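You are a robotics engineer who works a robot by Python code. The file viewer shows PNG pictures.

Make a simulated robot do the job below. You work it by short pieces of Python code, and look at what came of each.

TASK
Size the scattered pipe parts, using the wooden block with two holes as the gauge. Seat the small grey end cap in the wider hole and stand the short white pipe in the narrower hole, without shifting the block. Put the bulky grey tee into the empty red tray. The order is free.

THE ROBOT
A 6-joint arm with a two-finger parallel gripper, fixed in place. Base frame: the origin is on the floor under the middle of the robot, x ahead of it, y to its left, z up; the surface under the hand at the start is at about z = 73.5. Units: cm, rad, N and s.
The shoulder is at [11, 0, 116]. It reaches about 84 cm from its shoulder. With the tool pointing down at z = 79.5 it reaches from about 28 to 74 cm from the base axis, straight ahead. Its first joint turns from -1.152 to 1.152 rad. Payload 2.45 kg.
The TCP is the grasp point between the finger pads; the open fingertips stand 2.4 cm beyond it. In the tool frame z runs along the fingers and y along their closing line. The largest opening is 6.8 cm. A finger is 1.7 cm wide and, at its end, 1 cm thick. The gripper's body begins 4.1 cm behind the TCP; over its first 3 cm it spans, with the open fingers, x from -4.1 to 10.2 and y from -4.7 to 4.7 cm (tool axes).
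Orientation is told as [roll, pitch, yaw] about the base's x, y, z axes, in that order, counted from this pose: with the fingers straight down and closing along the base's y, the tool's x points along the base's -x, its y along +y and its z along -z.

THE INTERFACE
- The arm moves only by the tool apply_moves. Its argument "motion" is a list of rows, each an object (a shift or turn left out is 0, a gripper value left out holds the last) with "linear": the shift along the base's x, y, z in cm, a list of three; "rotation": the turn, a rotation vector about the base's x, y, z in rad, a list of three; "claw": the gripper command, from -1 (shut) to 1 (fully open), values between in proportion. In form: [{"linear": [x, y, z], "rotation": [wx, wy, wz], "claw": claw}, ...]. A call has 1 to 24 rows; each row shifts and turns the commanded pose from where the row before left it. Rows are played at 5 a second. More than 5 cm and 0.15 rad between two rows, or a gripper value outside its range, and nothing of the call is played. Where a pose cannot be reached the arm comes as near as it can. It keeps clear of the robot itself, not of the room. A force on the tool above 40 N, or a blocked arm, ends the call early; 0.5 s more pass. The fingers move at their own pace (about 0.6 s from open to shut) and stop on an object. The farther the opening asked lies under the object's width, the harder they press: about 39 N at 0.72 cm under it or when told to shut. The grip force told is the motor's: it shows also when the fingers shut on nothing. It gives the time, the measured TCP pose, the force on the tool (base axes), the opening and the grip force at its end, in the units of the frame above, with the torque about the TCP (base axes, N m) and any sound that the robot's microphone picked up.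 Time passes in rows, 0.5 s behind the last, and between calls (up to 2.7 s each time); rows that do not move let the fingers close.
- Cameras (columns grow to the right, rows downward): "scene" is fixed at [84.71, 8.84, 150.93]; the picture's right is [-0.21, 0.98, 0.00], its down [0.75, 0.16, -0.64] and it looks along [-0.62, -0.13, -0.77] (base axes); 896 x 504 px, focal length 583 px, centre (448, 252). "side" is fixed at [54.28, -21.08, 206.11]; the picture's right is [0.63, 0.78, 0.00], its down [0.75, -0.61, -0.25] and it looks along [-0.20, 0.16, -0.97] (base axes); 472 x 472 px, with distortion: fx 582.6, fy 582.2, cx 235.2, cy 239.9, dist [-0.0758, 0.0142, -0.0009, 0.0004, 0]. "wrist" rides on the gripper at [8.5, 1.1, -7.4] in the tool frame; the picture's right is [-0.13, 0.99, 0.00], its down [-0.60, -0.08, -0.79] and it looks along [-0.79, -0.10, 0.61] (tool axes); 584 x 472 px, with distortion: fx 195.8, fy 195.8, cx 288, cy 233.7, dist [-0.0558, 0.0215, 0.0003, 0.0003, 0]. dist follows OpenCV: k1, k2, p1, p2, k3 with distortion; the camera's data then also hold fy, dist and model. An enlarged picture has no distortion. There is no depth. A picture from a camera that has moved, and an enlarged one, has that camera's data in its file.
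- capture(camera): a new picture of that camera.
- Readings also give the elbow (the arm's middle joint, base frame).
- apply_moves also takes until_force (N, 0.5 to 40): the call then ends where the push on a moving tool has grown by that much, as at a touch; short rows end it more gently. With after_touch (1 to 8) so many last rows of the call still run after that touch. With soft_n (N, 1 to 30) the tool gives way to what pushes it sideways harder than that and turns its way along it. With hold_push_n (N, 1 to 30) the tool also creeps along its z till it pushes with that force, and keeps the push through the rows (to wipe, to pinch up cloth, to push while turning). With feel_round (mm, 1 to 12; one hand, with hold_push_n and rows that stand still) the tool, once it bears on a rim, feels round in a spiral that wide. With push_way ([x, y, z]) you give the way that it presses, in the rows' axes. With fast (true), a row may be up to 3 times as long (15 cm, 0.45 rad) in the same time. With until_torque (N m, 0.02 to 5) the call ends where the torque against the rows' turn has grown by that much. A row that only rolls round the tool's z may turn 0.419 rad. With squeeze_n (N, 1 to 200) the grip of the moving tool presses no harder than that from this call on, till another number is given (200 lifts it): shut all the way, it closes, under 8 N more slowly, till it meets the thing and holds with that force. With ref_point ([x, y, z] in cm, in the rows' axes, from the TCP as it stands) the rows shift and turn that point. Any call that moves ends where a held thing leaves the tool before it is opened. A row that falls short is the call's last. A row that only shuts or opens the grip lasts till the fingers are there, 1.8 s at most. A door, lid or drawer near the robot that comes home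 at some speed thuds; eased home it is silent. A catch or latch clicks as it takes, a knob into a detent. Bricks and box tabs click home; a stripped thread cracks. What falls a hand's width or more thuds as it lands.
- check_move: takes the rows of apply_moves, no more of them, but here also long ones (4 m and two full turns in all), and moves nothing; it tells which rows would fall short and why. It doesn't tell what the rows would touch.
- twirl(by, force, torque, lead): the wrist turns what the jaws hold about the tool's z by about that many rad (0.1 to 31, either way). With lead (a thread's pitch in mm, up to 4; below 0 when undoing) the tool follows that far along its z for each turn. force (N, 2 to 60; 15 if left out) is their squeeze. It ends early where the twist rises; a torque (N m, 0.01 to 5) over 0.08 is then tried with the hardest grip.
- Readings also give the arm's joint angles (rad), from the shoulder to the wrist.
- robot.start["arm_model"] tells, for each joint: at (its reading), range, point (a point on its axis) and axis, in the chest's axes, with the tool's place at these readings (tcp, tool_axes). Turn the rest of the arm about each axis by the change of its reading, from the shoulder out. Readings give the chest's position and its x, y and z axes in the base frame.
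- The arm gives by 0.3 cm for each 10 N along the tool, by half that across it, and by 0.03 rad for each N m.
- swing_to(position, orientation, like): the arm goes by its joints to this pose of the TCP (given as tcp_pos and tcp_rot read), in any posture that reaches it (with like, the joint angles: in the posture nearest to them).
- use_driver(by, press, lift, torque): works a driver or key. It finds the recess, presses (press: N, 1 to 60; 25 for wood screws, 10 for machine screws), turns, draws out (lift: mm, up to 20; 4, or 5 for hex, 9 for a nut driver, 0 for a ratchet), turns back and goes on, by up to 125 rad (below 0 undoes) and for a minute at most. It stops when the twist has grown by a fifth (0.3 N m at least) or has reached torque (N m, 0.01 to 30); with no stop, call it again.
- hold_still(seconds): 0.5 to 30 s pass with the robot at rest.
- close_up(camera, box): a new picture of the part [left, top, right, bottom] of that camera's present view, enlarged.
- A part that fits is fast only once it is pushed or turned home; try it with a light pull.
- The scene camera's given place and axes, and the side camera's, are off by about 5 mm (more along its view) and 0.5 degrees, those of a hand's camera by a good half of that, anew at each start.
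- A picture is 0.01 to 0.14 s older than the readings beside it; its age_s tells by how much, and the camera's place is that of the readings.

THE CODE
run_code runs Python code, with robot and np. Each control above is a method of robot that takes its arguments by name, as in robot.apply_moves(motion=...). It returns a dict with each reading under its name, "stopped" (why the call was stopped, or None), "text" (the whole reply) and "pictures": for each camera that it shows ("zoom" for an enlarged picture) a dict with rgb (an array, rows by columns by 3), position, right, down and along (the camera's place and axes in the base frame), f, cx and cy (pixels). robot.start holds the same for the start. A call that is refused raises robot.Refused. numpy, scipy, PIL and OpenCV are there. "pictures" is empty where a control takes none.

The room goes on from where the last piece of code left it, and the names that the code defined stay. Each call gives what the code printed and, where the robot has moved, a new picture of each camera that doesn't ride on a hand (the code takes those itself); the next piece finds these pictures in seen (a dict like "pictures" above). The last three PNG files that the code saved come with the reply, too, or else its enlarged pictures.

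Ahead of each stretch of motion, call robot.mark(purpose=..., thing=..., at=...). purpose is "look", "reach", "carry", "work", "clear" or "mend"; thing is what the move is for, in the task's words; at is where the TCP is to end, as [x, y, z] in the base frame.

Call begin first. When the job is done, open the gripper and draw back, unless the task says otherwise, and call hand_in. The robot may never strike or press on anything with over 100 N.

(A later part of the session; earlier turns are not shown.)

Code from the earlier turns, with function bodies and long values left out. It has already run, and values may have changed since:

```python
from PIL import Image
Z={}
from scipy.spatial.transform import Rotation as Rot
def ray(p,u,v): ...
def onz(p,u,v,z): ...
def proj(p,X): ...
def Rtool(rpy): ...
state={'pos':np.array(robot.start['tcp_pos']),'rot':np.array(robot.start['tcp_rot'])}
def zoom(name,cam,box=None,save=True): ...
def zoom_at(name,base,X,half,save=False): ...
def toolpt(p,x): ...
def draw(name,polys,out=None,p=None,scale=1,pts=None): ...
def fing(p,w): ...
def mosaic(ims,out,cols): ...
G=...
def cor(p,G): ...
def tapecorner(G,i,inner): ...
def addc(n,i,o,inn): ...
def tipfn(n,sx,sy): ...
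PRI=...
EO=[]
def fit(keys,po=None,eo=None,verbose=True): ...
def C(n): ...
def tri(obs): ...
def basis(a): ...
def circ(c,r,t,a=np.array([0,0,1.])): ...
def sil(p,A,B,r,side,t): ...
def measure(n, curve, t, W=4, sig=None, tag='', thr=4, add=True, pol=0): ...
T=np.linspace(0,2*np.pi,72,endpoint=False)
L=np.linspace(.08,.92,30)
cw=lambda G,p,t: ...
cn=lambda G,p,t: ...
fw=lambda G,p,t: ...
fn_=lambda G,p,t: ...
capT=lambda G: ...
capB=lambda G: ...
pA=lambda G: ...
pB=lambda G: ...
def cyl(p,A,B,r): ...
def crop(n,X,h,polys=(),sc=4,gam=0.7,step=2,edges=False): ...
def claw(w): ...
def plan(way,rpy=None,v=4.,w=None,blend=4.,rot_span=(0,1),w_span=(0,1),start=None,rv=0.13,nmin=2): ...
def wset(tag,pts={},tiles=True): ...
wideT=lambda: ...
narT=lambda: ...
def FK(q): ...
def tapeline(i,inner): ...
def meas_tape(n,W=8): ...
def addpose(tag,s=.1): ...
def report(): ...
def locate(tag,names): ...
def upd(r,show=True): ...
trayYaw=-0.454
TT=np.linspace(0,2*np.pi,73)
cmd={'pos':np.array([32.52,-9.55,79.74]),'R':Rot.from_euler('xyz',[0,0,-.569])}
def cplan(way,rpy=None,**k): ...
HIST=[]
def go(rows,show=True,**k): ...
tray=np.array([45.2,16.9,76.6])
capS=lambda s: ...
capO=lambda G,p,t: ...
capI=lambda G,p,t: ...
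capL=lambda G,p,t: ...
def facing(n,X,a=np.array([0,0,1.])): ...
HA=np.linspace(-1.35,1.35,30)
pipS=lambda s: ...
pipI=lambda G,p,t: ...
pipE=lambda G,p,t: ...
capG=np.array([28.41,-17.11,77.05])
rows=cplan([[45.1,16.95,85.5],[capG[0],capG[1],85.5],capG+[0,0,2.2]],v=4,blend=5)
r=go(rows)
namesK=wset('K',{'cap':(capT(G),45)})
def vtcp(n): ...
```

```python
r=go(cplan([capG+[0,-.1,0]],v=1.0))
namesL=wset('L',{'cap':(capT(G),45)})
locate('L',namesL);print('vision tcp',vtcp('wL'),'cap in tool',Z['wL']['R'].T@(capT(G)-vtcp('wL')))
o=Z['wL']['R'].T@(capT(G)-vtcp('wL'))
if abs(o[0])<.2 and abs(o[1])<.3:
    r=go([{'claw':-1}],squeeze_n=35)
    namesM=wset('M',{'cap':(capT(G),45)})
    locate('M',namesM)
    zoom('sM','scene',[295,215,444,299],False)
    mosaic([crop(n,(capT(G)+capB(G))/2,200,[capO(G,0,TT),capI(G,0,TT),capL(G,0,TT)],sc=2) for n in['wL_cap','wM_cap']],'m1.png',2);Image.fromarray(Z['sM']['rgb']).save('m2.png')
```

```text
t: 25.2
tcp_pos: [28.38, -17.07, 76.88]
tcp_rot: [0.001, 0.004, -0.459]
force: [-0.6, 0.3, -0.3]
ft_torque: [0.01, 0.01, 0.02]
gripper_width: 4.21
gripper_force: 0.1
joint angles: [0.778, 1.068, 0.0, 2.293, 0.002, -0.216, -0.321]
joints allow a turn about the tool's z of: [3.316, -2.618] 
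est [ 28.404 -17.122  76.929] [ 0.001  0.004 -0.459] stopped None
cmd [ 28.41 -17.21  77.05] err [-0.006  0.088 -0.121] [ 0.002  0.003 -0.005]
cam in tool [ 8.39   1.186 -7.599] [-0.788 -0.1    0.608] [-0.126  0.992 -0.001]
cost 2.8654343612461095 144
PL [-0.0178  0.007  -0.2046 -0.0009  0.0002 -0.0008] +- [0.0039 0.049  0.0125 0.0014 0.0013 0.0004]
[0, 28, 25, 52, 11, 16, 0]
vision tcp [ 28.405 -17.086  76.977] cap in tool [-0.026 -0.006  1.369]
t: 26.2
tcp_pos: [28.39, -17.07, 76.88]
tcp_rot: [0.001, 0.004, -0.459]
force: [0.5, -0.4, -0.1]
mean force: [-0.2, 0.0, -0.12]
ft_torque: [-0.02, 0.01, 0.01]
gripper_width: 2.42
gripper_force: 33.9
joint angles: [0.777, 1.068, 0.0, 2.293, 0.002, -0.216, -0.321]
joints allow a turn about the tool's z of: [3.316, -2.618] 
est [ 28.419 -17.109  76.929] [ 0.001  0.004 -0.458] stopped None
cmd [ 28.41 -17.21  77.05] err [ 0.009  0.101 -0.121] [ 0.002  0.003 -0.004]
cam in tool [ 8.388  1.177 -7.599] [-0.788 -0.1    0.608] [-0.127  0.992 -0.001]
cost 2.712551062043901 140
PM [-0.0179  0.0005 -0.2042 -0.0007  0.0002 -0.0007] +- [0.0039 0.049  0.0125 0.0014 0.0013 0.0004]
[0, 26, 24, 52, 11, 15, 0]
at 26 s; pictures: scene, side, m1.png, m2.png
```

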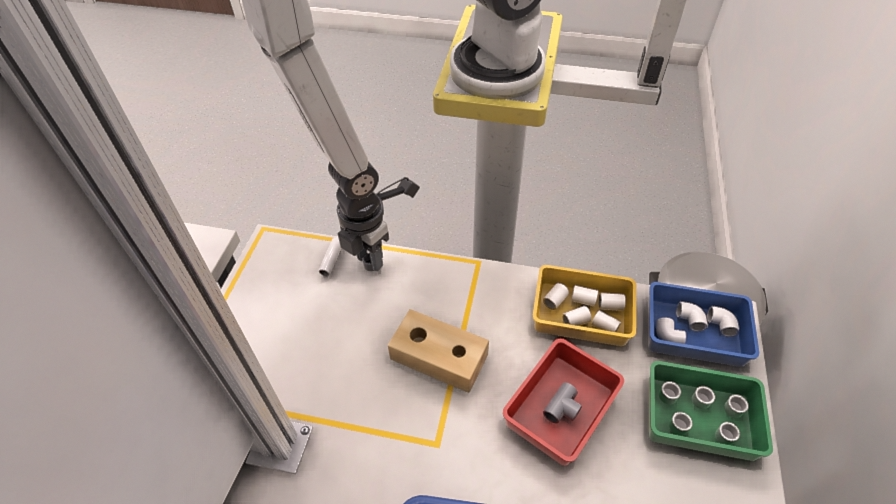

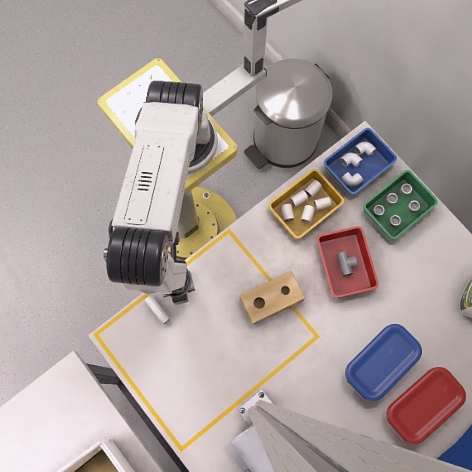

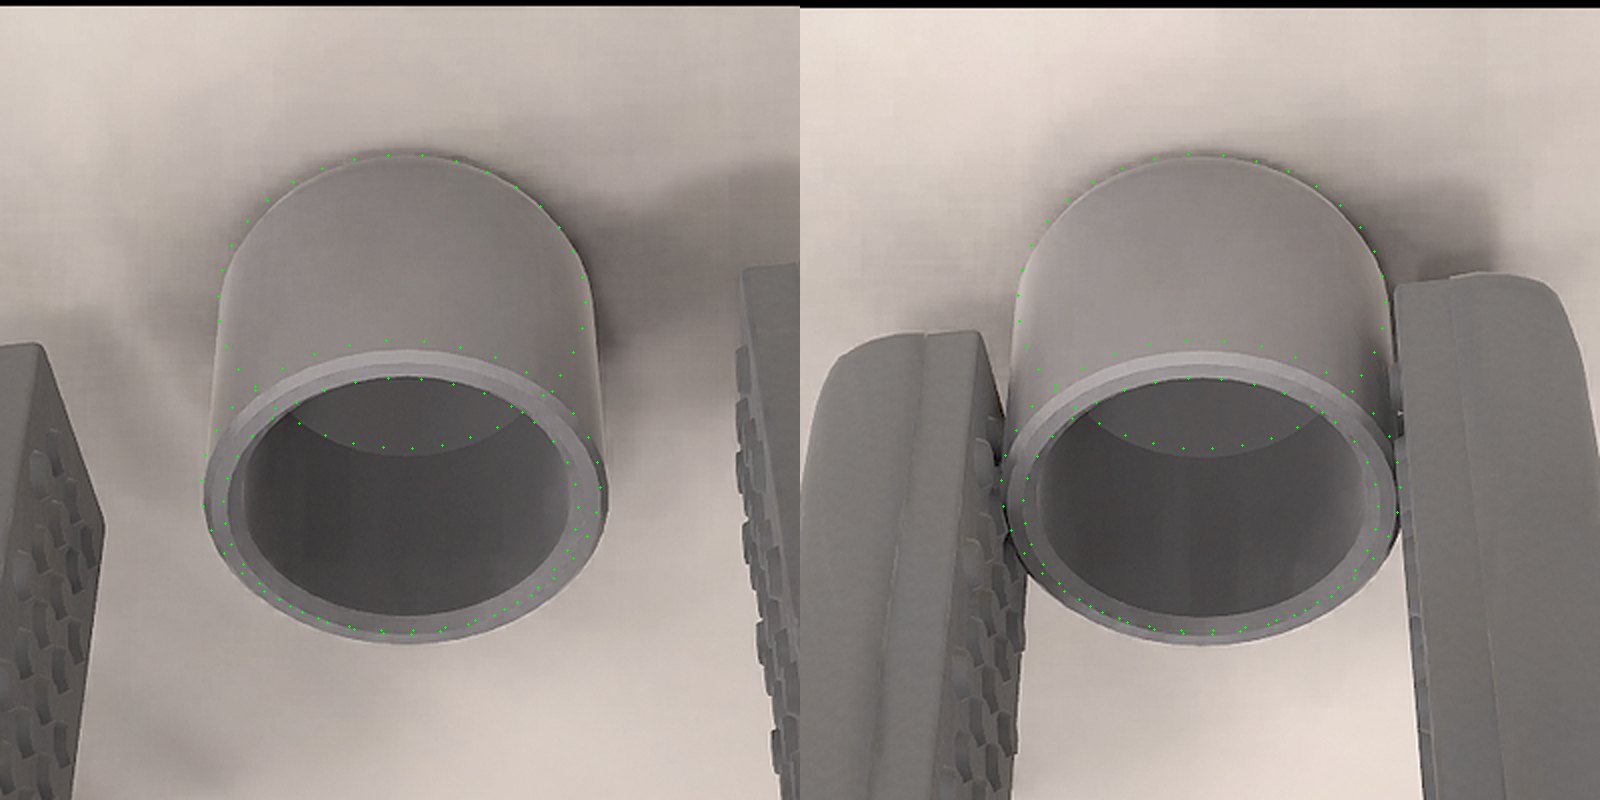

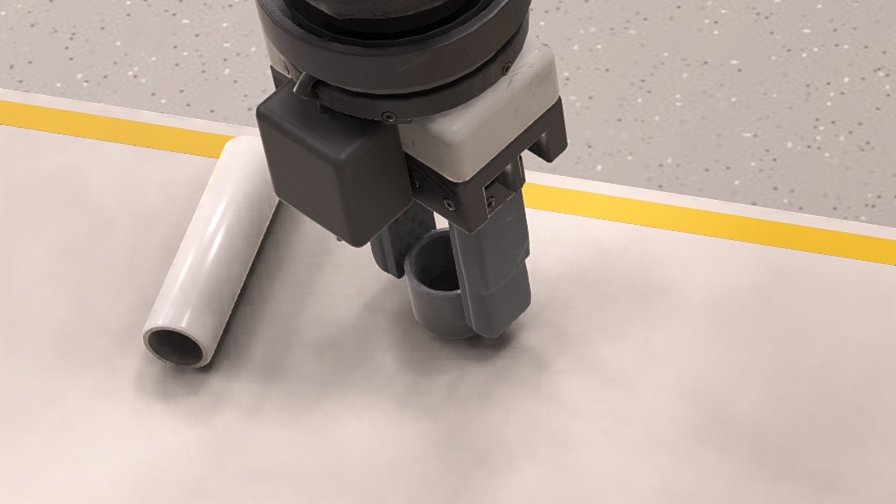

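```python
cap0=G['cap'].copy()
G['ch']=np.array([0.06]);PRI['ch']=(np.array([.06]),np.array([.005]))
G['cb']=np.array([0.12])
capL=lambda G,p,t:circ(capB(G)+[0,0,G['cb'][0]],G['cap'][3],t)
def fitcap(n,show=True):
    for W in(7,3):
        f=facing(n,capT(G))
        measure(n,capO,f+np.pi+HA*.8,W,tag='capO');measure(n,capL,f+HA,W,tag='capL',thr=2)
        measure(n,capI,f+HA*.5,W,tag='capI')
        if n!='wM_cap':
            for s in(-1,1):measure(n,capS(s),L,W,tag=f'capS{s}',thr=2)
        eo=[e for e in EO if e[0]==n and e[5].startswith('cap')]
        fit(['cap','ch','cb'],po=[],eo=eo,verbose=show and W==3)
PRI['cb']=(np.array([.1]),np.array([.005]))
for n in['wK_cap','wL_cap','wM_cap']: fitcap(n)
def camR(p):
    U,_,V=np.linalg.svd(np.c_[p['right'],p['down'],p['along']]);return U@V
p=C('wM_cap');capInCam=camR(p).T@(capB(G)-p['position']);capAxCam=camR(p).T@[0,0,1.]
imM=crop('wM_cap',(capT(G)+capB(G))/2,150,[capO(G,0,TT),capI(G,0,TT),capL(G,0,TT)],sc=2,edges=True)
EO[:]=[e for e in EO if not e[5].startswith(('cap','pip'))]
off=capB(G)-vtcp('wM');print('cap bottom from tcp',off)
above=wideT()-off+[0,0,.6]
robot.mark(purpose='carry',thing='small grey end cap',at=[float(x) for x in wideT()-off-[0,0,.9]])
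r=go(cplan([[cmd['pos'][0],cmd['pos'][1],84],[above[0],above[1],84.5],above],v=2.8,blend=4))
namesN=wset('N',{'wide':(wideT()+[0,0,1],45),'nar':(narT(),40)})
locate('N',namesN)
def heldcap(n):
    p=C(n);B=p['position']+camR(p)@capInCam;a=camR(p)@capAxCam;return B,a
B,a=heldcap('wN');print('cap bottom - hole',B-wideT(),'axis',a)
def cappolys(B,a):
    H,rr,ri=G['cap'][2:];return [circ(B+a*G['cb'][0],rr,TT,a),circ(B+a*(H-G['ch'][0]),rr,TT,a),circ(B+a*H,ri,TT,a)]
zoom('sN','scene',[345,285,494,369],False)
mosaic([imM,crop('wN_wide',B+a*G['cap'][2]/2,150,cappolys(B,a)+[cw(G,0,TT)],sc=2),crop('wN_nar',narT(),150,[cn(G,0,TT)],sc=2),crop('sN',B,100,cappolys(B,a)+[cw(G,0,TT)],sc=3)],'m1.png',2)
```

```text
cost 14.685754584030702 158
cap [ 28.5107 -17.0987   1.977    1.2601   1.1009] +- [0.0073 0.0055 0.0148 0.0032 0.0064]
ch [0.06] +- [0.005]
cb [0.1] +- [0.005]
cost 15.053929719629918 157
cap [ 28.5316 -17.1344   1.9798   1.2627   1.1143] +- [0.0077 0.0055 0.0125 0.0031 0.0064]
ch [0.0597] +- [0.005]
cb [0.1] +- [0.005]
cost 6.423410918728215 99
cap [ 28.48   -17.1342   2.0619   1.232    1.128 ] +- [0.0131 0.0091 0.0248 0.0105 0.0082]
ch [0.0595] +- [0.005]
cb [0.1] +- [0.005]
cap bottom from tcp [ 0.063 -0.042 -3.464]
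t: 28.9
tcp_pos: [42.28, -5.27, 81.49]
tcp_rot: [0.001, 0.004, -0.459]
force: [0.6, 0.4, -0.3]
ft_torque: [0.0, 0.02, 0.0]
gripper_width: 2.42
gripper_force: 33.6
joint angles: [0.169, 0.906, 0.0, 2.171, 0.021, 0.068, 0.267]
joints allow a turn about the tool's z of: [2.967, -3.316] 
est [42.296 -5.302 81.525] [ 0.001  0.004 -0.458] stopped None
cmd [42.102 -5.326 81.626] err [ 0.194  0.024 -0.102] [ 0.002  0.003 -0.004]
cam in tool [ 8.538  1.198 -7.382] [-0.788 -0.101  0.608] [-0.128  0.992 -0.001]
cost 1.3881628866513538 122
PN [ 0.0202 -0.0768  0.0288  0.0003  0.0008 -0.0007] +- [0.0561 0.0096 0.0306 0.0009 0.0013 0.0003]
[0, 30, 0, 26, 15, 39, 0, 0]
cap bottom - hole [0.096 0.045 0.564] axis [ 0.001 -0.001  1.   ]
at 29 s; pictures: scene, side, m1.png
```

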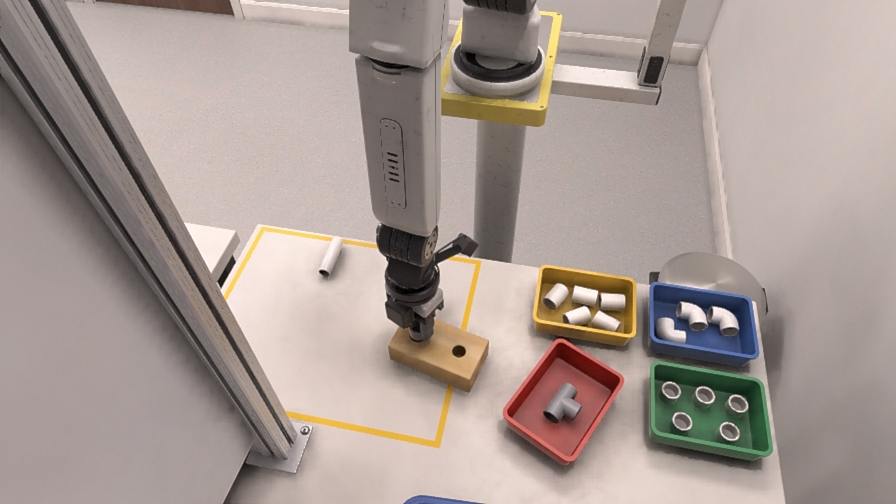

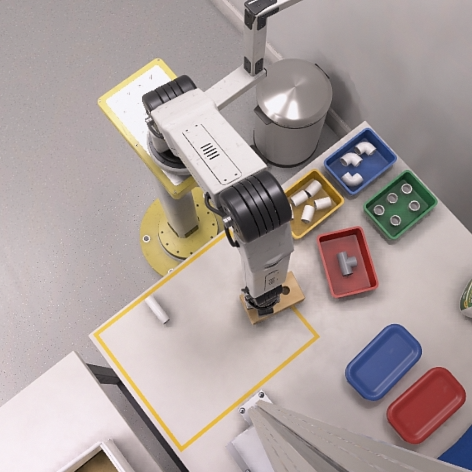

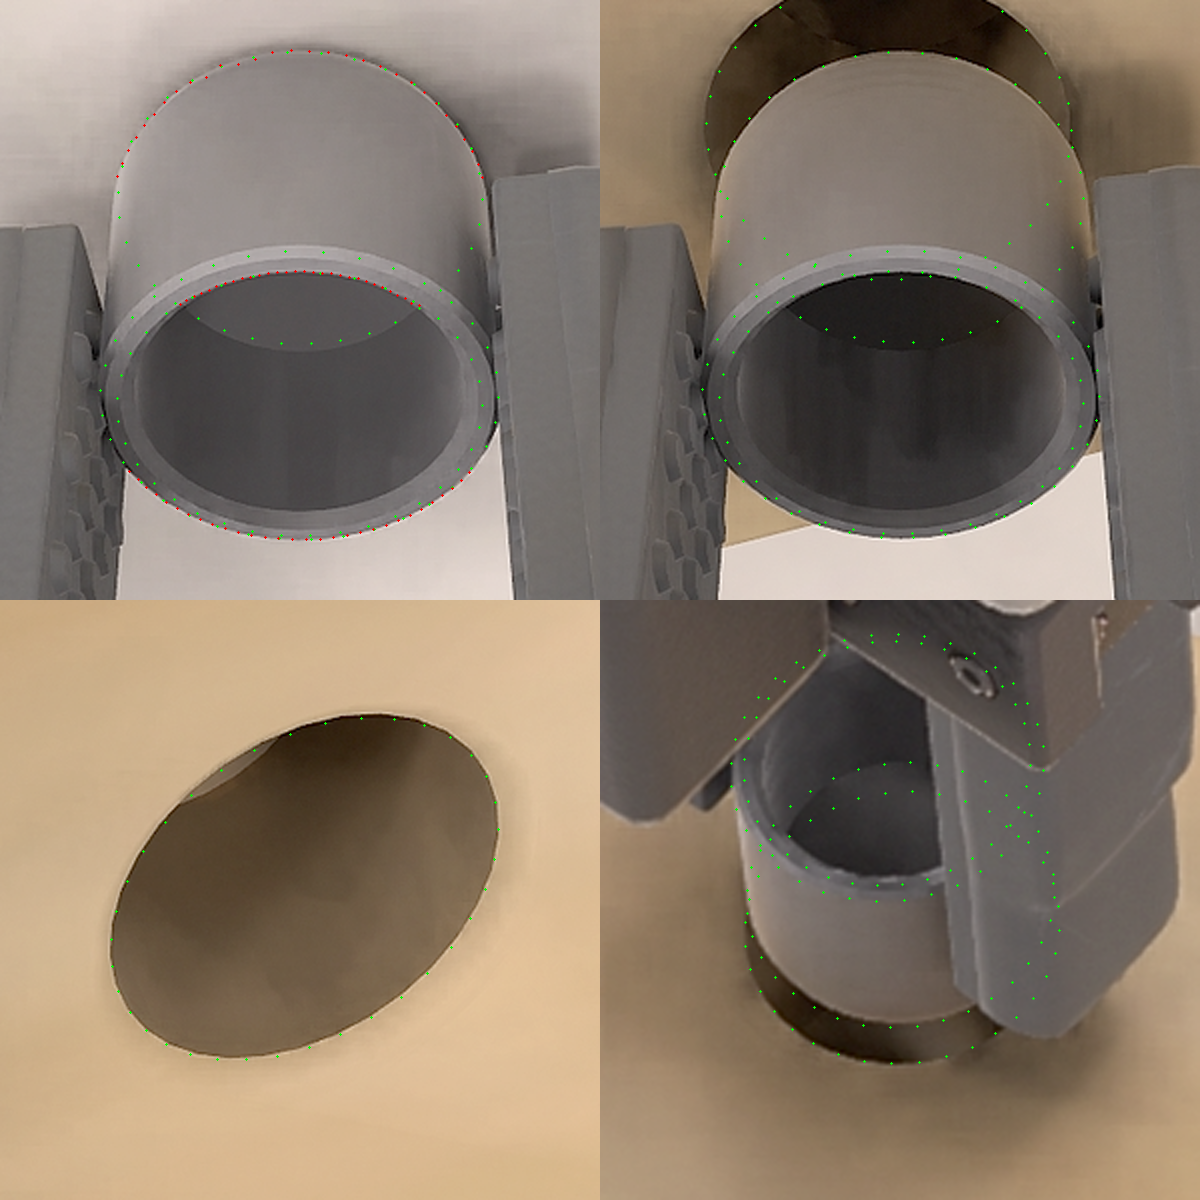

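```python
G['hc']=B.copy();G['cs']=np.array([2.07,1.235,0.06,0.1]);PRI['cs']=(G['cs'].copy(),np.array([.05,.02,.01,.02]))
hL=lambda G,p,t:circ(G['hc']+[0,0,G['cs'][3]],G['cs'][1],t)
hO=lambda G,p,t:circ(G['hc']+[0,0,G['cs'][0]-G['cs'][2]],G['cs'][1],t)
hS=lambda s:(lambda G,p,t:sil(p,G['hc'],G['hc']+[0,0,G['cs'][0]],G['cs'][1],s,t))
def capalign(tag,keys=('hc',),bottom=True):
    w,nn,s=f'w{tag}_wide',f'w{tag}_nar','s'+tag
    names=[n for n in Z if n.startswith(f'w{tag}_')]
    for W in(6,3):
        measure(nn,cn,T,W,tag='narrow')
        measure(w,cw,facing(w,wideT())+HA*(1.1 if bottom else .7),W,tag='wide',pol=0)
        fit(['P'+tag],po=[],eo=[e for e in EO if e[0] in names and not e[5].startswith('h')],verbose=W==3)
    B,a=heldcap(w);print('by wrist',B-wideT());G['hc']=B.copy()
    for W in(4,3):
        f=facing(w,B);measure(w,hO,f+np.pi+HA*.7,W,tag='hO');measure(w,hL,f+HA*.9,W,tag='hL')
        f=facing(s,B);measure(s,hL,f+np.linspace(-1.2,.3,25),W,tag='hL');measure(s,hS(-1),np.linspace(.1,.8,15),W,tag='hS',thr=2)
        measure(s,cw,f+np.linspace(-1.1,.5,25),3,tag='wide');measure(s,cn,T,3,tag='narrow')
        fit(list(keys),po=[],eo=[e for e in EO if e[0] in(w,s) and e[5].startswith('h')],verbose=W==3)
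    print('joint',G['hc']-wideT())
    for n,fn,uv,nr,sg,t in EO:
        if n in(w,s,nn): p=C(n);e=((proj(p,fn(G,p))-uv)*nr).sum(1);print(n,t,len(e),round(np.median(e),2),round(e.std(),2),end='; ')
    po=[hL(G,0,TT),hO(G,0,TT),cw(G,0,TT)]
    mosaic([crop(w,G['hc']+[0,0,.7],180,po,sc=2,edges=True),crop(s,G['hc']+[0,0,.5],90,po,sc=4,edges=True)],'m1.png',2)
    EO[:]=[e for e in EO if not e[5].startswith('h')]
capalign('N',('hc','cs'))
print();print('vision tcp',vtcp('wN'))
for c,s,q in HIST: print(c,s-c,q)
```

```text
cost 2.8460590968704933 224
PN [ 0.0509 -0.0784  0.0252  0.0004  0.0018 -0.0006] +- [0.0058 0.0026 0.0071 0.0003 0.0005 0.0003]
by wrist [0.123 0.044 0.561]
cost 10.771625028315759 111
hc [42.2534 -5.3043 78.1886] +- [0.0045 0.0048 0.0222]
cs [2.0405 1.232  0.0612 0.1047] +- [0.0254 0.0059 0.0099 0.0188]
joint [0.088 0.064 0.626]
wN_nar narrow 72 -0.09 0.19; wN_wide wide 30 -0.16 0.17; wN_wide hO 30 0.0 0.3; wN_wide hL 30 0.18 0.76; sN hL 25 0.32 0.45; sN hS 15 0.46 0.6; sN wide 22 -0.02 0.17; sN narrow 72 0.17 0.31; 
vision tcp [42.248 -5.287 81.604]
[45.2 16.9 77.4] [0.018 0.078 0.121] [-0.461, 1.077, 0.0, 1.888, 0.003, 0.171, 0.915]
[45.19  16.95  76.589] [0. 0. 0.] [-0.461, 1.105, 0.0, 1.871, 0.003, 0.161, 0.916]
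[45.2   16.9   76.589] [ 0.133  0.063 -0.008] [-0.459, 1.107, 0.0, 1.866, 0.003, 0.164, 0.915]
[ 28.41 -17.11  79.25] [ 0.025  0.147 -0.016] [0.771, 0.983, 0.0, 2.346, 0.0, -0.183, -0.314]
[ 28.41 -17.21  77.05] [-0.006  0.088 -0.121] [0.778, 1.068, 0.0, 2.293, 0.002, -0.216, -0.321]
[ 28.41 -17.21  77.05] [ 0.009  0.101 -0.121] [0.777, 1.068, 0.0, 2.293, 0.002, -0.216, -0.321]
[42.102 -5.326 81.626] [ 0.194  0.024 -0.102] [0.169, 0.906, 0.0, 2.171, 0.021, 0.068, 0.267]
at 29 s; pictures: m1.png
```

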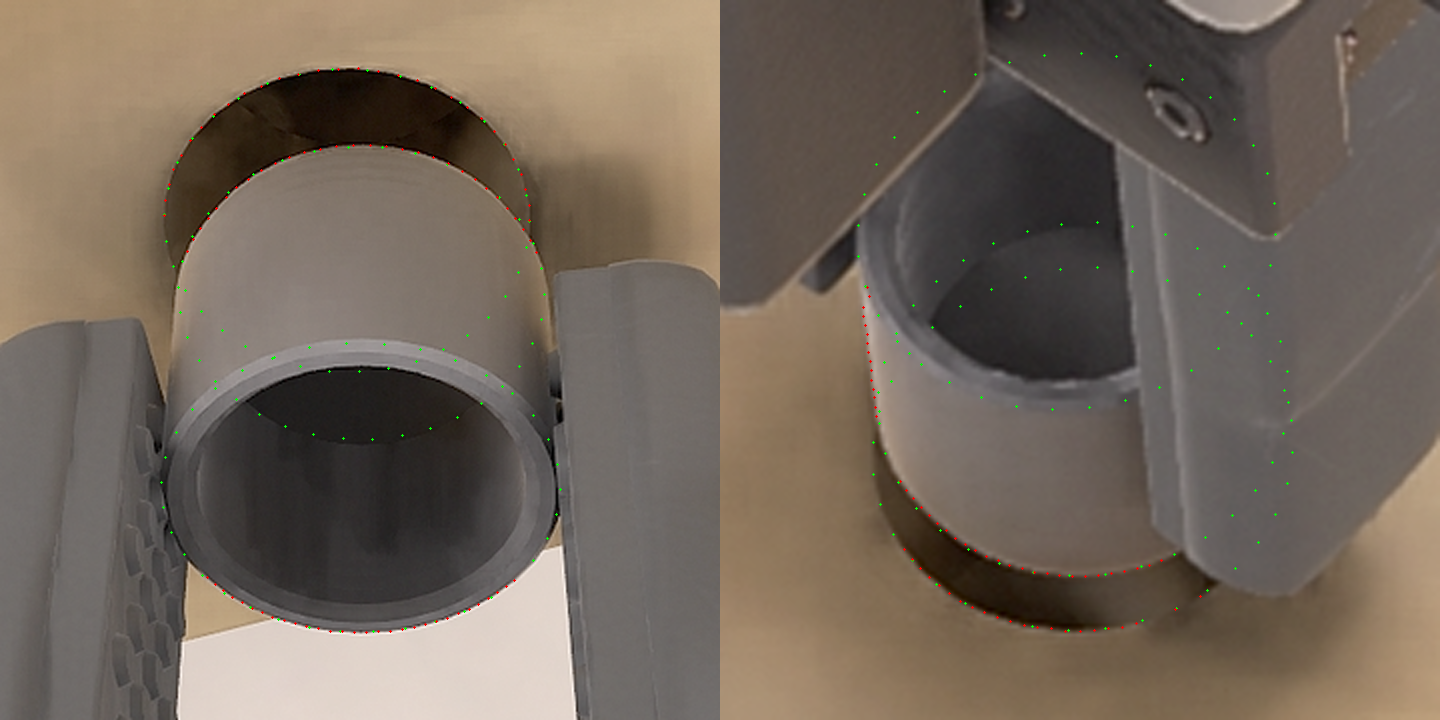

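```python
r=go([{'linear':[-.03,-.03,-.22]}]*2,until_force=3)
def look_cap(tag):
    names=wset(tag,{'wide':(wideT()+[0,0,.7],45),'nar':(narT(),40)})
    locate(tag,names);zoom('s'+tag,'scene',[345,285,494,369],False);capalign(tag);print('\nvision tcp',vtcp('w'+tag))
look_cap('O')
```

```text
t: 30.2
tcp_pos: [42.21, -5.26, 81.23]
tcp_rot: [0.001, 0.002, -0.459]
force: [0.4, 0.2, -0.3]
ft_torque: [0.03, -0.03, -0.02]
gripper_width: 2.42
gripper_force: 34.3
joint angles: [0.171, 0.918, 0.0, 2.169, 0.023, 0.056, 0.264]
joints allow a turn about the tool's z of: [2.967, -3.316]
stopped in row 2: the force on the tool changed by as much as was asked; the commanded pose now lies on the row's line, as far along as the tool got 
est [42.196 -5.335 81.182] [ 0.001  0.002 -0.458] stopped stopped in row 2: the force on the tool changed by as much as was asked; the commanded pose now lies on the row's line, as far along as the tool got
cmd [42.196 -5.335 81.182] err [0. 0. 0.] [0. 0. 0.]
cam in tool [ 8.495  1.091 -7.322] [-0.786 -0.102  0.61 ] [-0.128  0.992  0.001]
cost 1.5527710323057473 125
PO [ 0.0433  0.0311  0.0402  0.0005 -0.0006  0.0001] +- [0.0554 0.008  0.0258 0.0008 0.0013 0.0003]
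[0, 28, 0, 26, 18, 41, 0, 0]
cost 3.6568198401735166 223
PO [ 0.0351  0.0276  0.049   0.0008 -0.0004  0.0002] +- [0.006  0.0027 0.0073 0.0003 0.0004 0.0003]
by wrist [-0.023  0.001  0.156]
cost 11.671984439383467 100
hc [42.1074 -5.3494 77.7799] +- [0.0043 0.004  0.0051]
joint [-0.058  0.019  0.217]
wO_nar narrow 72 -0.04 0.19; wO_wide wide 26 -0.15 0.62; wO_wide hO 28 -0.02 0.83; wO_wide hL 30 0.07 0.81; sO hL 25 0.36 0.51; sO hS 14 0.3 0.08; sO wide 25 -0.11 0.17; sO narrow 72 0.16 0.32; 
vision tcp [42.103 -5.338 81.21 ]
at 30 s; pictures: scene, side, m1.png
```

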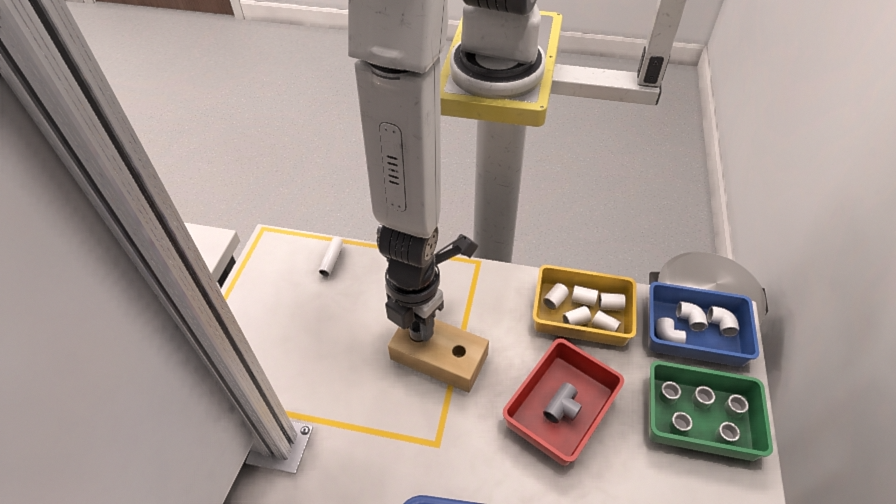

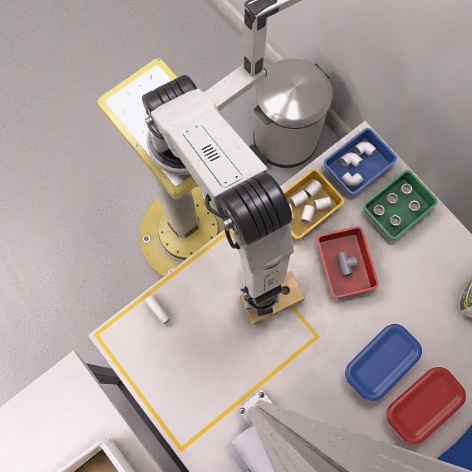

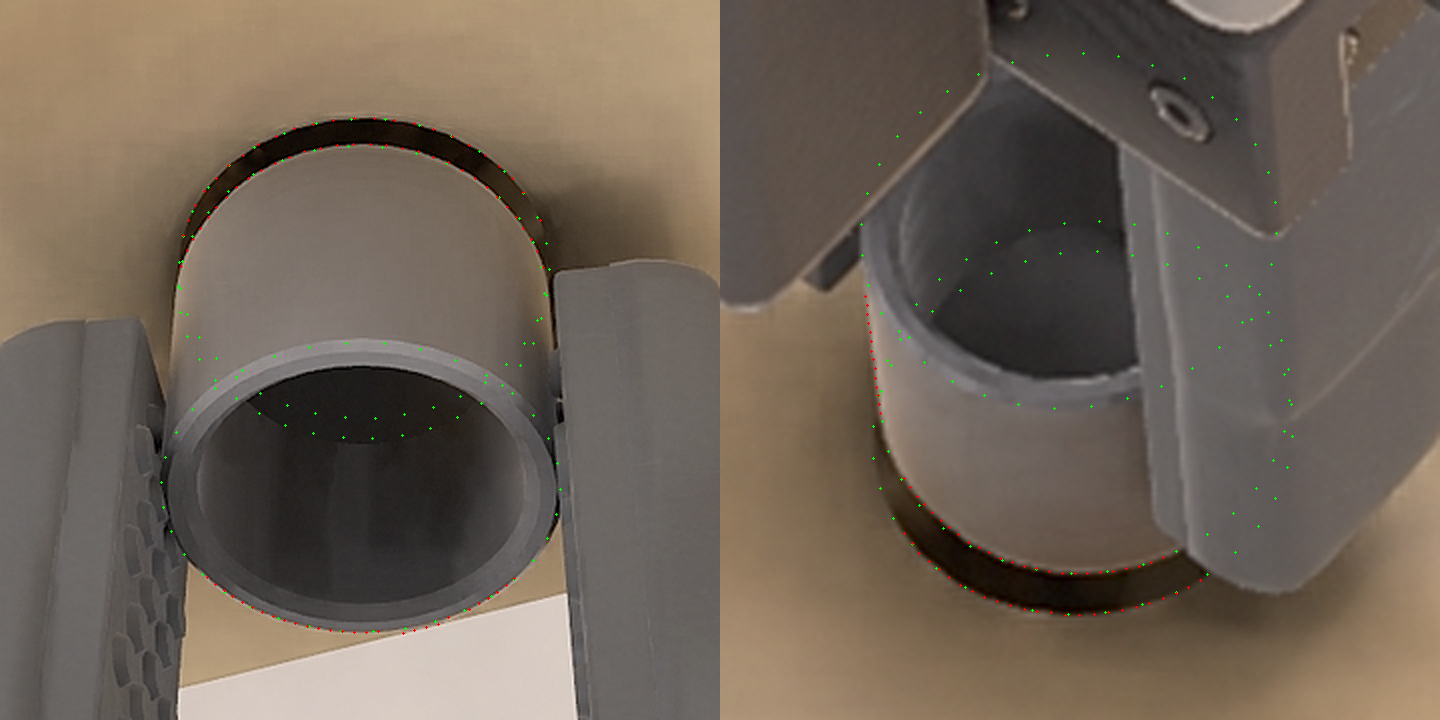

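```python
r=go([{'linear':[.04,-.015,-.08]}]+[{'linear':[0,0,-.12]}]*8,until_force=4)
def look_in(tag):
    names=wset(tag,{'wide':(wideT()+[0,0,.7],45),'nar':(narT(),40)})
    locate(tag,names);zoom('s'+tag,'scene',[345,285,494,369],False)
    for W in(6,3):
        measure(f'w{tag}_nar',cn,T,W,tag='narrow');fit(['P'+tag],po=[],eo=[e for e in EO if e[0] in names],verbose=False)
    B,a=heldcap('w'+tag);B=B+[-.035,.02,.06];print('cap',B-wideT(),'tcp',vtcp('w'+tag));G['hc']=B
    po=[hL(G,0,TT),hO(G,0,TT),cw(G,0,TT),cn(G,0,TT)]
    mosaic([crop(f'w{tag}_wide',G['hc']+[0,0,.9],180,po,sc=2),crop('s'+tag,G['hc']+[0,0,.5],90,po,sc=4)],'m1.png',2)
    blockshift('s'+tag)
def blockshift(n,k='narrow'):
    old=G[k].copy();c=cn if k=='narrow' else cw
    for W in(8,3):
        measure(n,c,T,W,tag='bs');fit([k],po=[],eo=[e for e in EO if e[5]=='bs'],verbose=False)
    print('block shift at',k,G[k]-old);G[k]=old;EO[:]=[e for e in EO if e[5]!='bs']
look_in('P')
```

```text
t: 31.1
tcp_pos: [42.25, -5.28, 81.23]
tcp_rot: [0.001, 0.002, -0.459]
force: [-0.1, 0.1, -0.6]
ft_torque: [0.02, -0.03, 0.02]
gripper_width: 2.42
gripper_force: 34.1
joint angles: [0.171, 0.918, 0.0, 2.169, 0.023, 0.058, 0.262]
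joints allow a turn about the tool's z of: [2.967, -3.316]
stopped in row 2: the force on the tool changed by as much as was asked; the commanded pose now lies on the row's line, as far along as the tool got 
est [42.18  -5.335 81.182] [ 0.001  0.003 -0.457] stopped stopped in row 2: the force on the tool changed by as much as was asked; the commanded pose now lies on the row's line, as far along as the tool got
cmd [42.18  -5.335 81.182] err [0. 0. 0.] [0. 0. 0.]
cam in tool [ 8.437  1.095 -7.314] [-0.786 -0.102  0.609] [-0.129  0.992  0.001]
cost 1.423962852331227 125
PP [ 0.0475  0.0375  0.0414  0.0004 -0.0007  0.0001] +- [0.0549 0.0079 0.0254 0.0008 0.0013 0.0003]
[0, 27, 0, 26, 19, 41, 0, 0]
cap [-0.009  0.001  0.211] tcp [42.146 -5.348 81.193]
block shift at narrow [ 0.01   0.005 -0.004]
at 31 s; pictures: scene, side, m1.png
```

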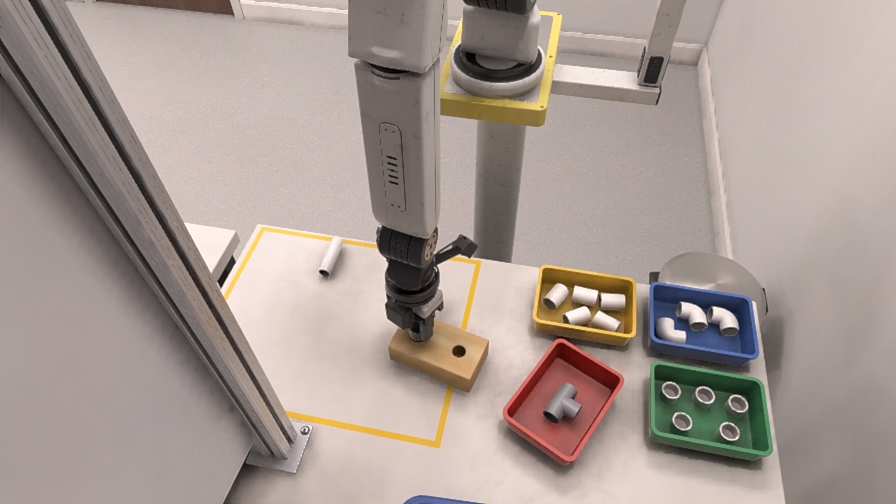

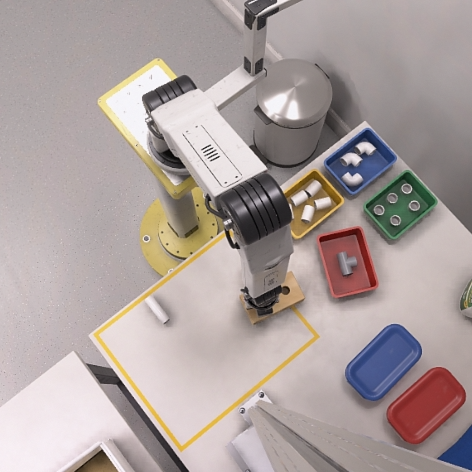

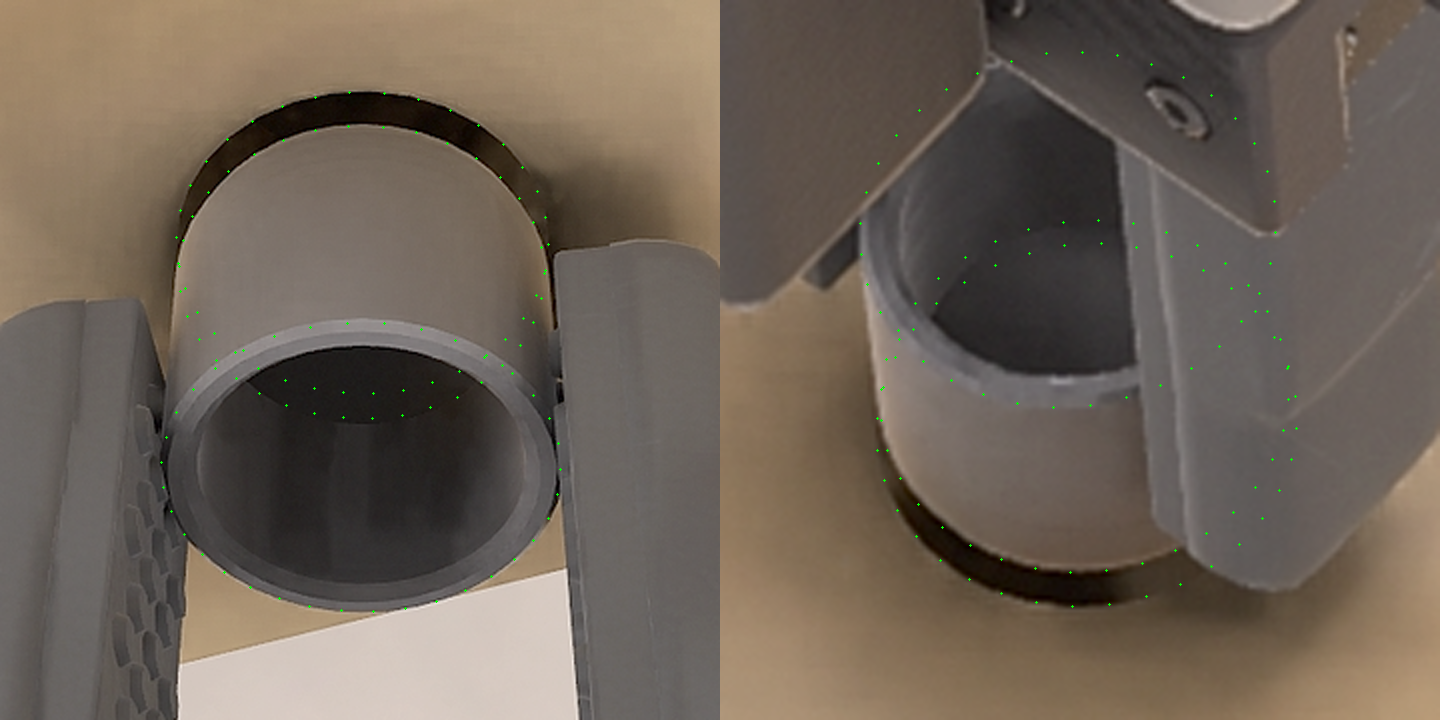

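```python
r=go([{'linear':[0,0,-.11]}]*8,until_force=6)
look_in('Q')
```

```text
t: 33.0
tcp_pos: [42.14, -5.36, 80.83]
tcp_rot: [0.001, 0.004, -0.459]
force: [0.2, 1.0, -0.2]
ft_torque: [-0.01, -0.01, 0.01]
gripper_width: 2.42
gripper_force: 34.1
joint angles: [0.171, 0.929, 0.0, 2.164, 0.026, 0.052, 0.26]
joints allow a turn about the tool's z of: [2.967, -3.491]
stopped in row 7: the force on the tool changed by as much as was asked; the commanded pose now lies on the row's line, as far along as the tool got 
est [42.138 -5.352 80.838] [ 0.001  0.004 -0.458] stopped stopped in row 7: the force on the tool changed by as much as was asked; the commanded pose now lies on the row's line, as far along as the tool got
cmd [42.138 -5.352 80.838] err [0. 0. 0.] [0. 0. 0.]
cam in tool [ 8.478  1.139 -7.449] [-0.787 -0.102  0.609] [-0.128  0.992  0.001]
cost 1.5119886974670929 123
PQ [ 0.0809 -0.0088 -0.0497  0.0004 -0.0008  0.0001] +- [0.0557 0.0076 0.0254 0.0008 0.0014 0.0003]
[0, 28, 0, 26, 18, 39, 0, 0]
cap [-0.031 -0.003 -0.088] tcp [42.121 -5.353 80.89 ]
block shift at narrow [ 0.008  0.005 -0.004]
at 33 s; pictures: scene, side, m1.png
```

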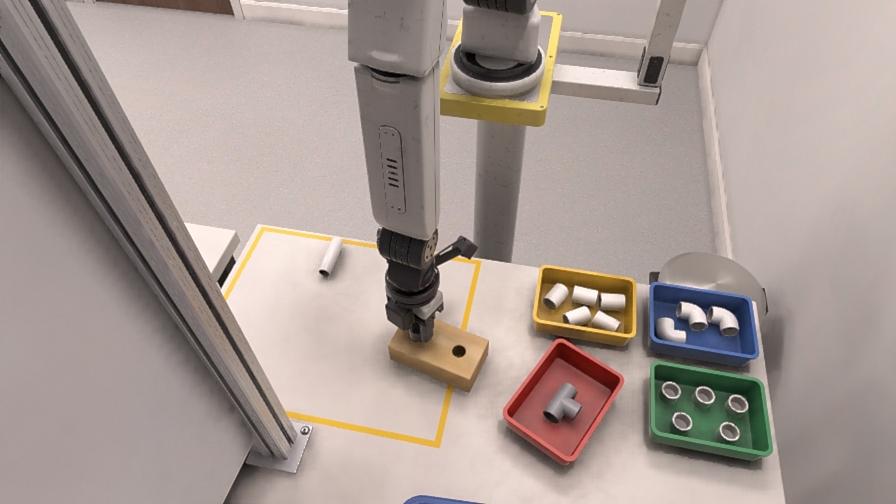

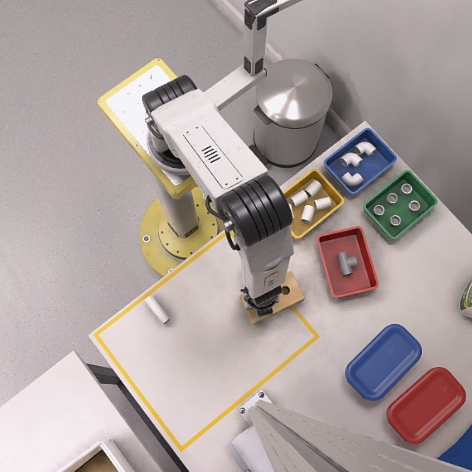

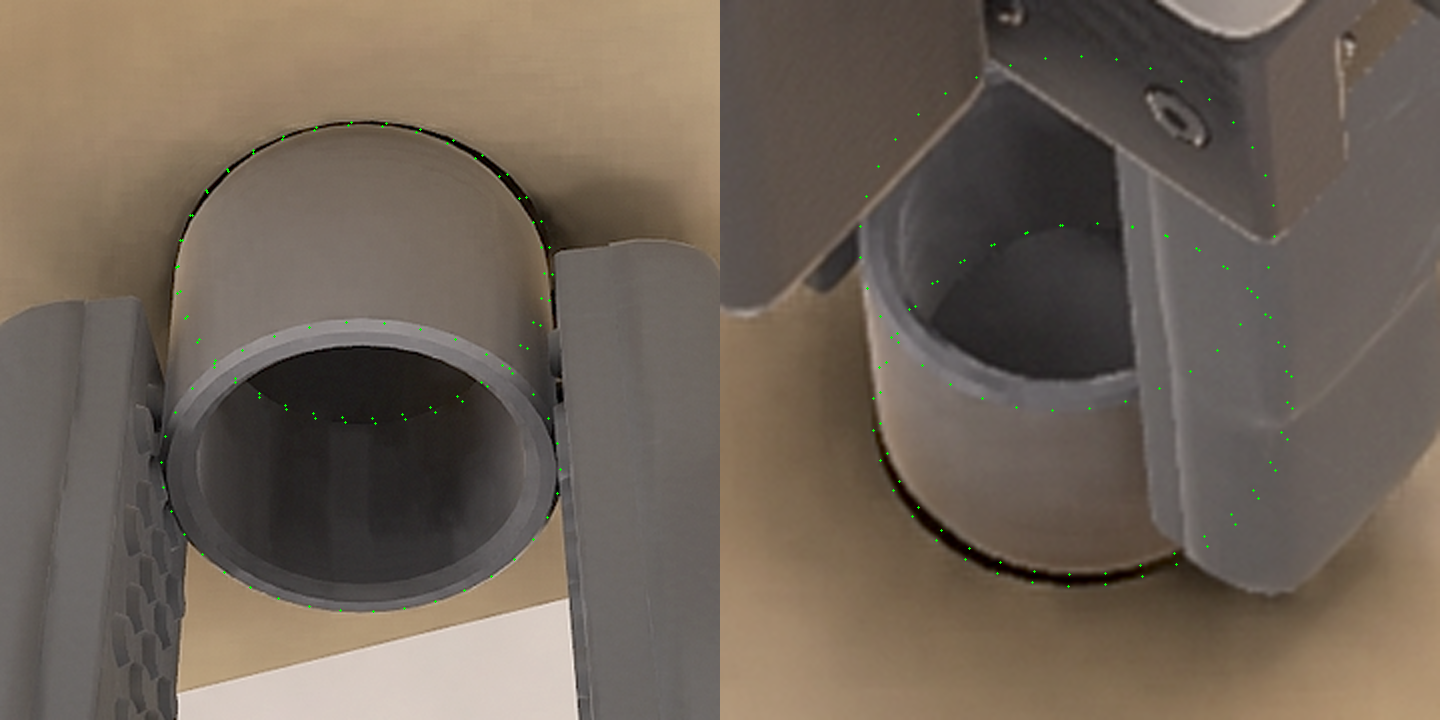

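```python
r=go([{'linear':[.04,.008,0]}]+[{'linear':[.003,0,-.11]}]*6,until_force=7)
look_in('R')
```

```text
t: 34.6
tcp_pos: [42.14, -5.36, 80.83]
tcp_rot: [0.001, 0.004, -0.459]
force: [-0.2, 0.5, 0.8]
ft_torque: [0.03, 0.01, -0.02]
gripper_width: 2.42
gripper_force: 34.3
joint angles: [0.171, 0.929, 0.0, 2.164, 0.028, 0.052, 0.258]
joints allow a turn about the tool's z of: [2.967, -3.491]
stopped in row 6: the force on the tool changed by as much as was asked; the commanded pose now lies on the row's line, as far along as the tool got 
est [42.139 -5.351 80.838] [ 0.001  0.004 -0.458] stopped stopped in row 6: the force on the tool changed by as much as was asked; the commanded pose now lies on the row's line, as far along as the tool got
cmd [42.139 -5.351 80.838] err [0. 0. 0.] [0. 0. 0.]
cam in tool [ 8.478  1.138 -7.449] [-0.787 -0.102  0.609] [-0.128  0.992  0.001]
cost 1.81223256544975 123
PR [ 0.0773 -0.011  -0.0517  0.0005 -0.0008  0.0001] +- [0.0559 0.0076 0.0254 0.0008 0.0014 0.0003]
[0, 28, 0, 26, 18, 39, 0, 0]
cap [-0.033 -0.004 -0.09 ] tcp [42.117 -5.354 80.887]
block shift at narrow [ 0.008  0.004 -0.004]
at 35 s; pictures: scene, side, m1.png
```

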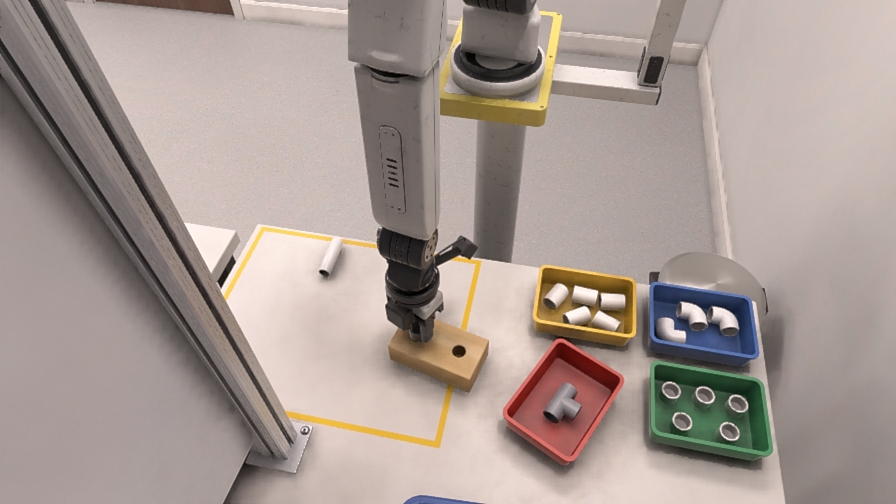

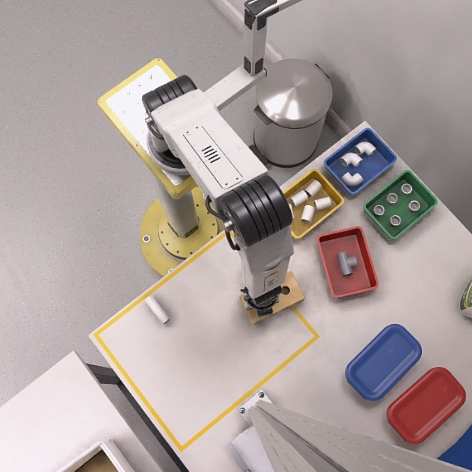

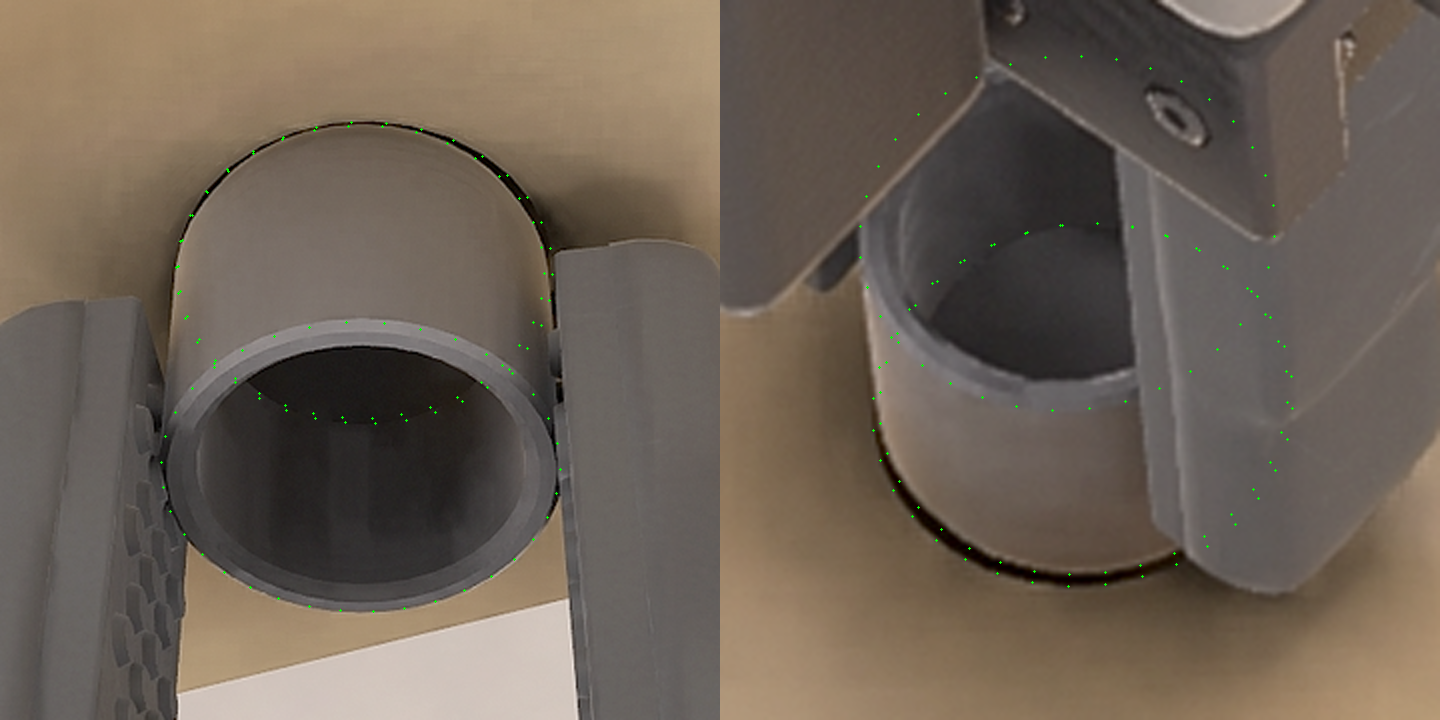

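```python
r=go([{'linear':[.04,.008,.1]}])
look_in('S')
```

```text
t: 35.1
tcp_pos: [42.23, -5.5, 80.76]
tcp_rot: [0.001, 0.004, -0.459]
force: [-0.7, -0.3, -0.3]
ft_torque: [-0.01, 0.02, 0.01]
gripper_width: 2.42
gripper_force: 34.3
joint angles: [0.171, 0.929, 0.0, 2.161, 0.026, 0.054, 0.26]
joints allow a turn about the tool's z of: [2.967, -3.316] 
est [42.25  -5.402 80.831] [ 0.001  0.003 -0.458] stopped None
cmd [42.179 -5.343 80.938] err [ 0.071 -0.059 -0.107] [-0. -0.  0.]
cam in tool [ 8.475  1.273 -7.46 ] [-0.786 -0.102  0.609] [-0.129  0.992 -0.   ]
cost 1.4580021667397844 123
PS [-0.0102 -0.0653 -0.0512 -0.0001 -0.0001  0.0008] +- [0.0554 0.0075 0.0251 0.0008 0.0014 0.0003]
[0, 26, 0, 26, 20, 39, 0, 0]
cap [ 0.054  0.009 -0.088] tcp [42.209 -5.34  80.892]
block shift at narrow [ 0.008  0.004 -0.004]
at 35 s; pictures: scene, side, m1.png
```

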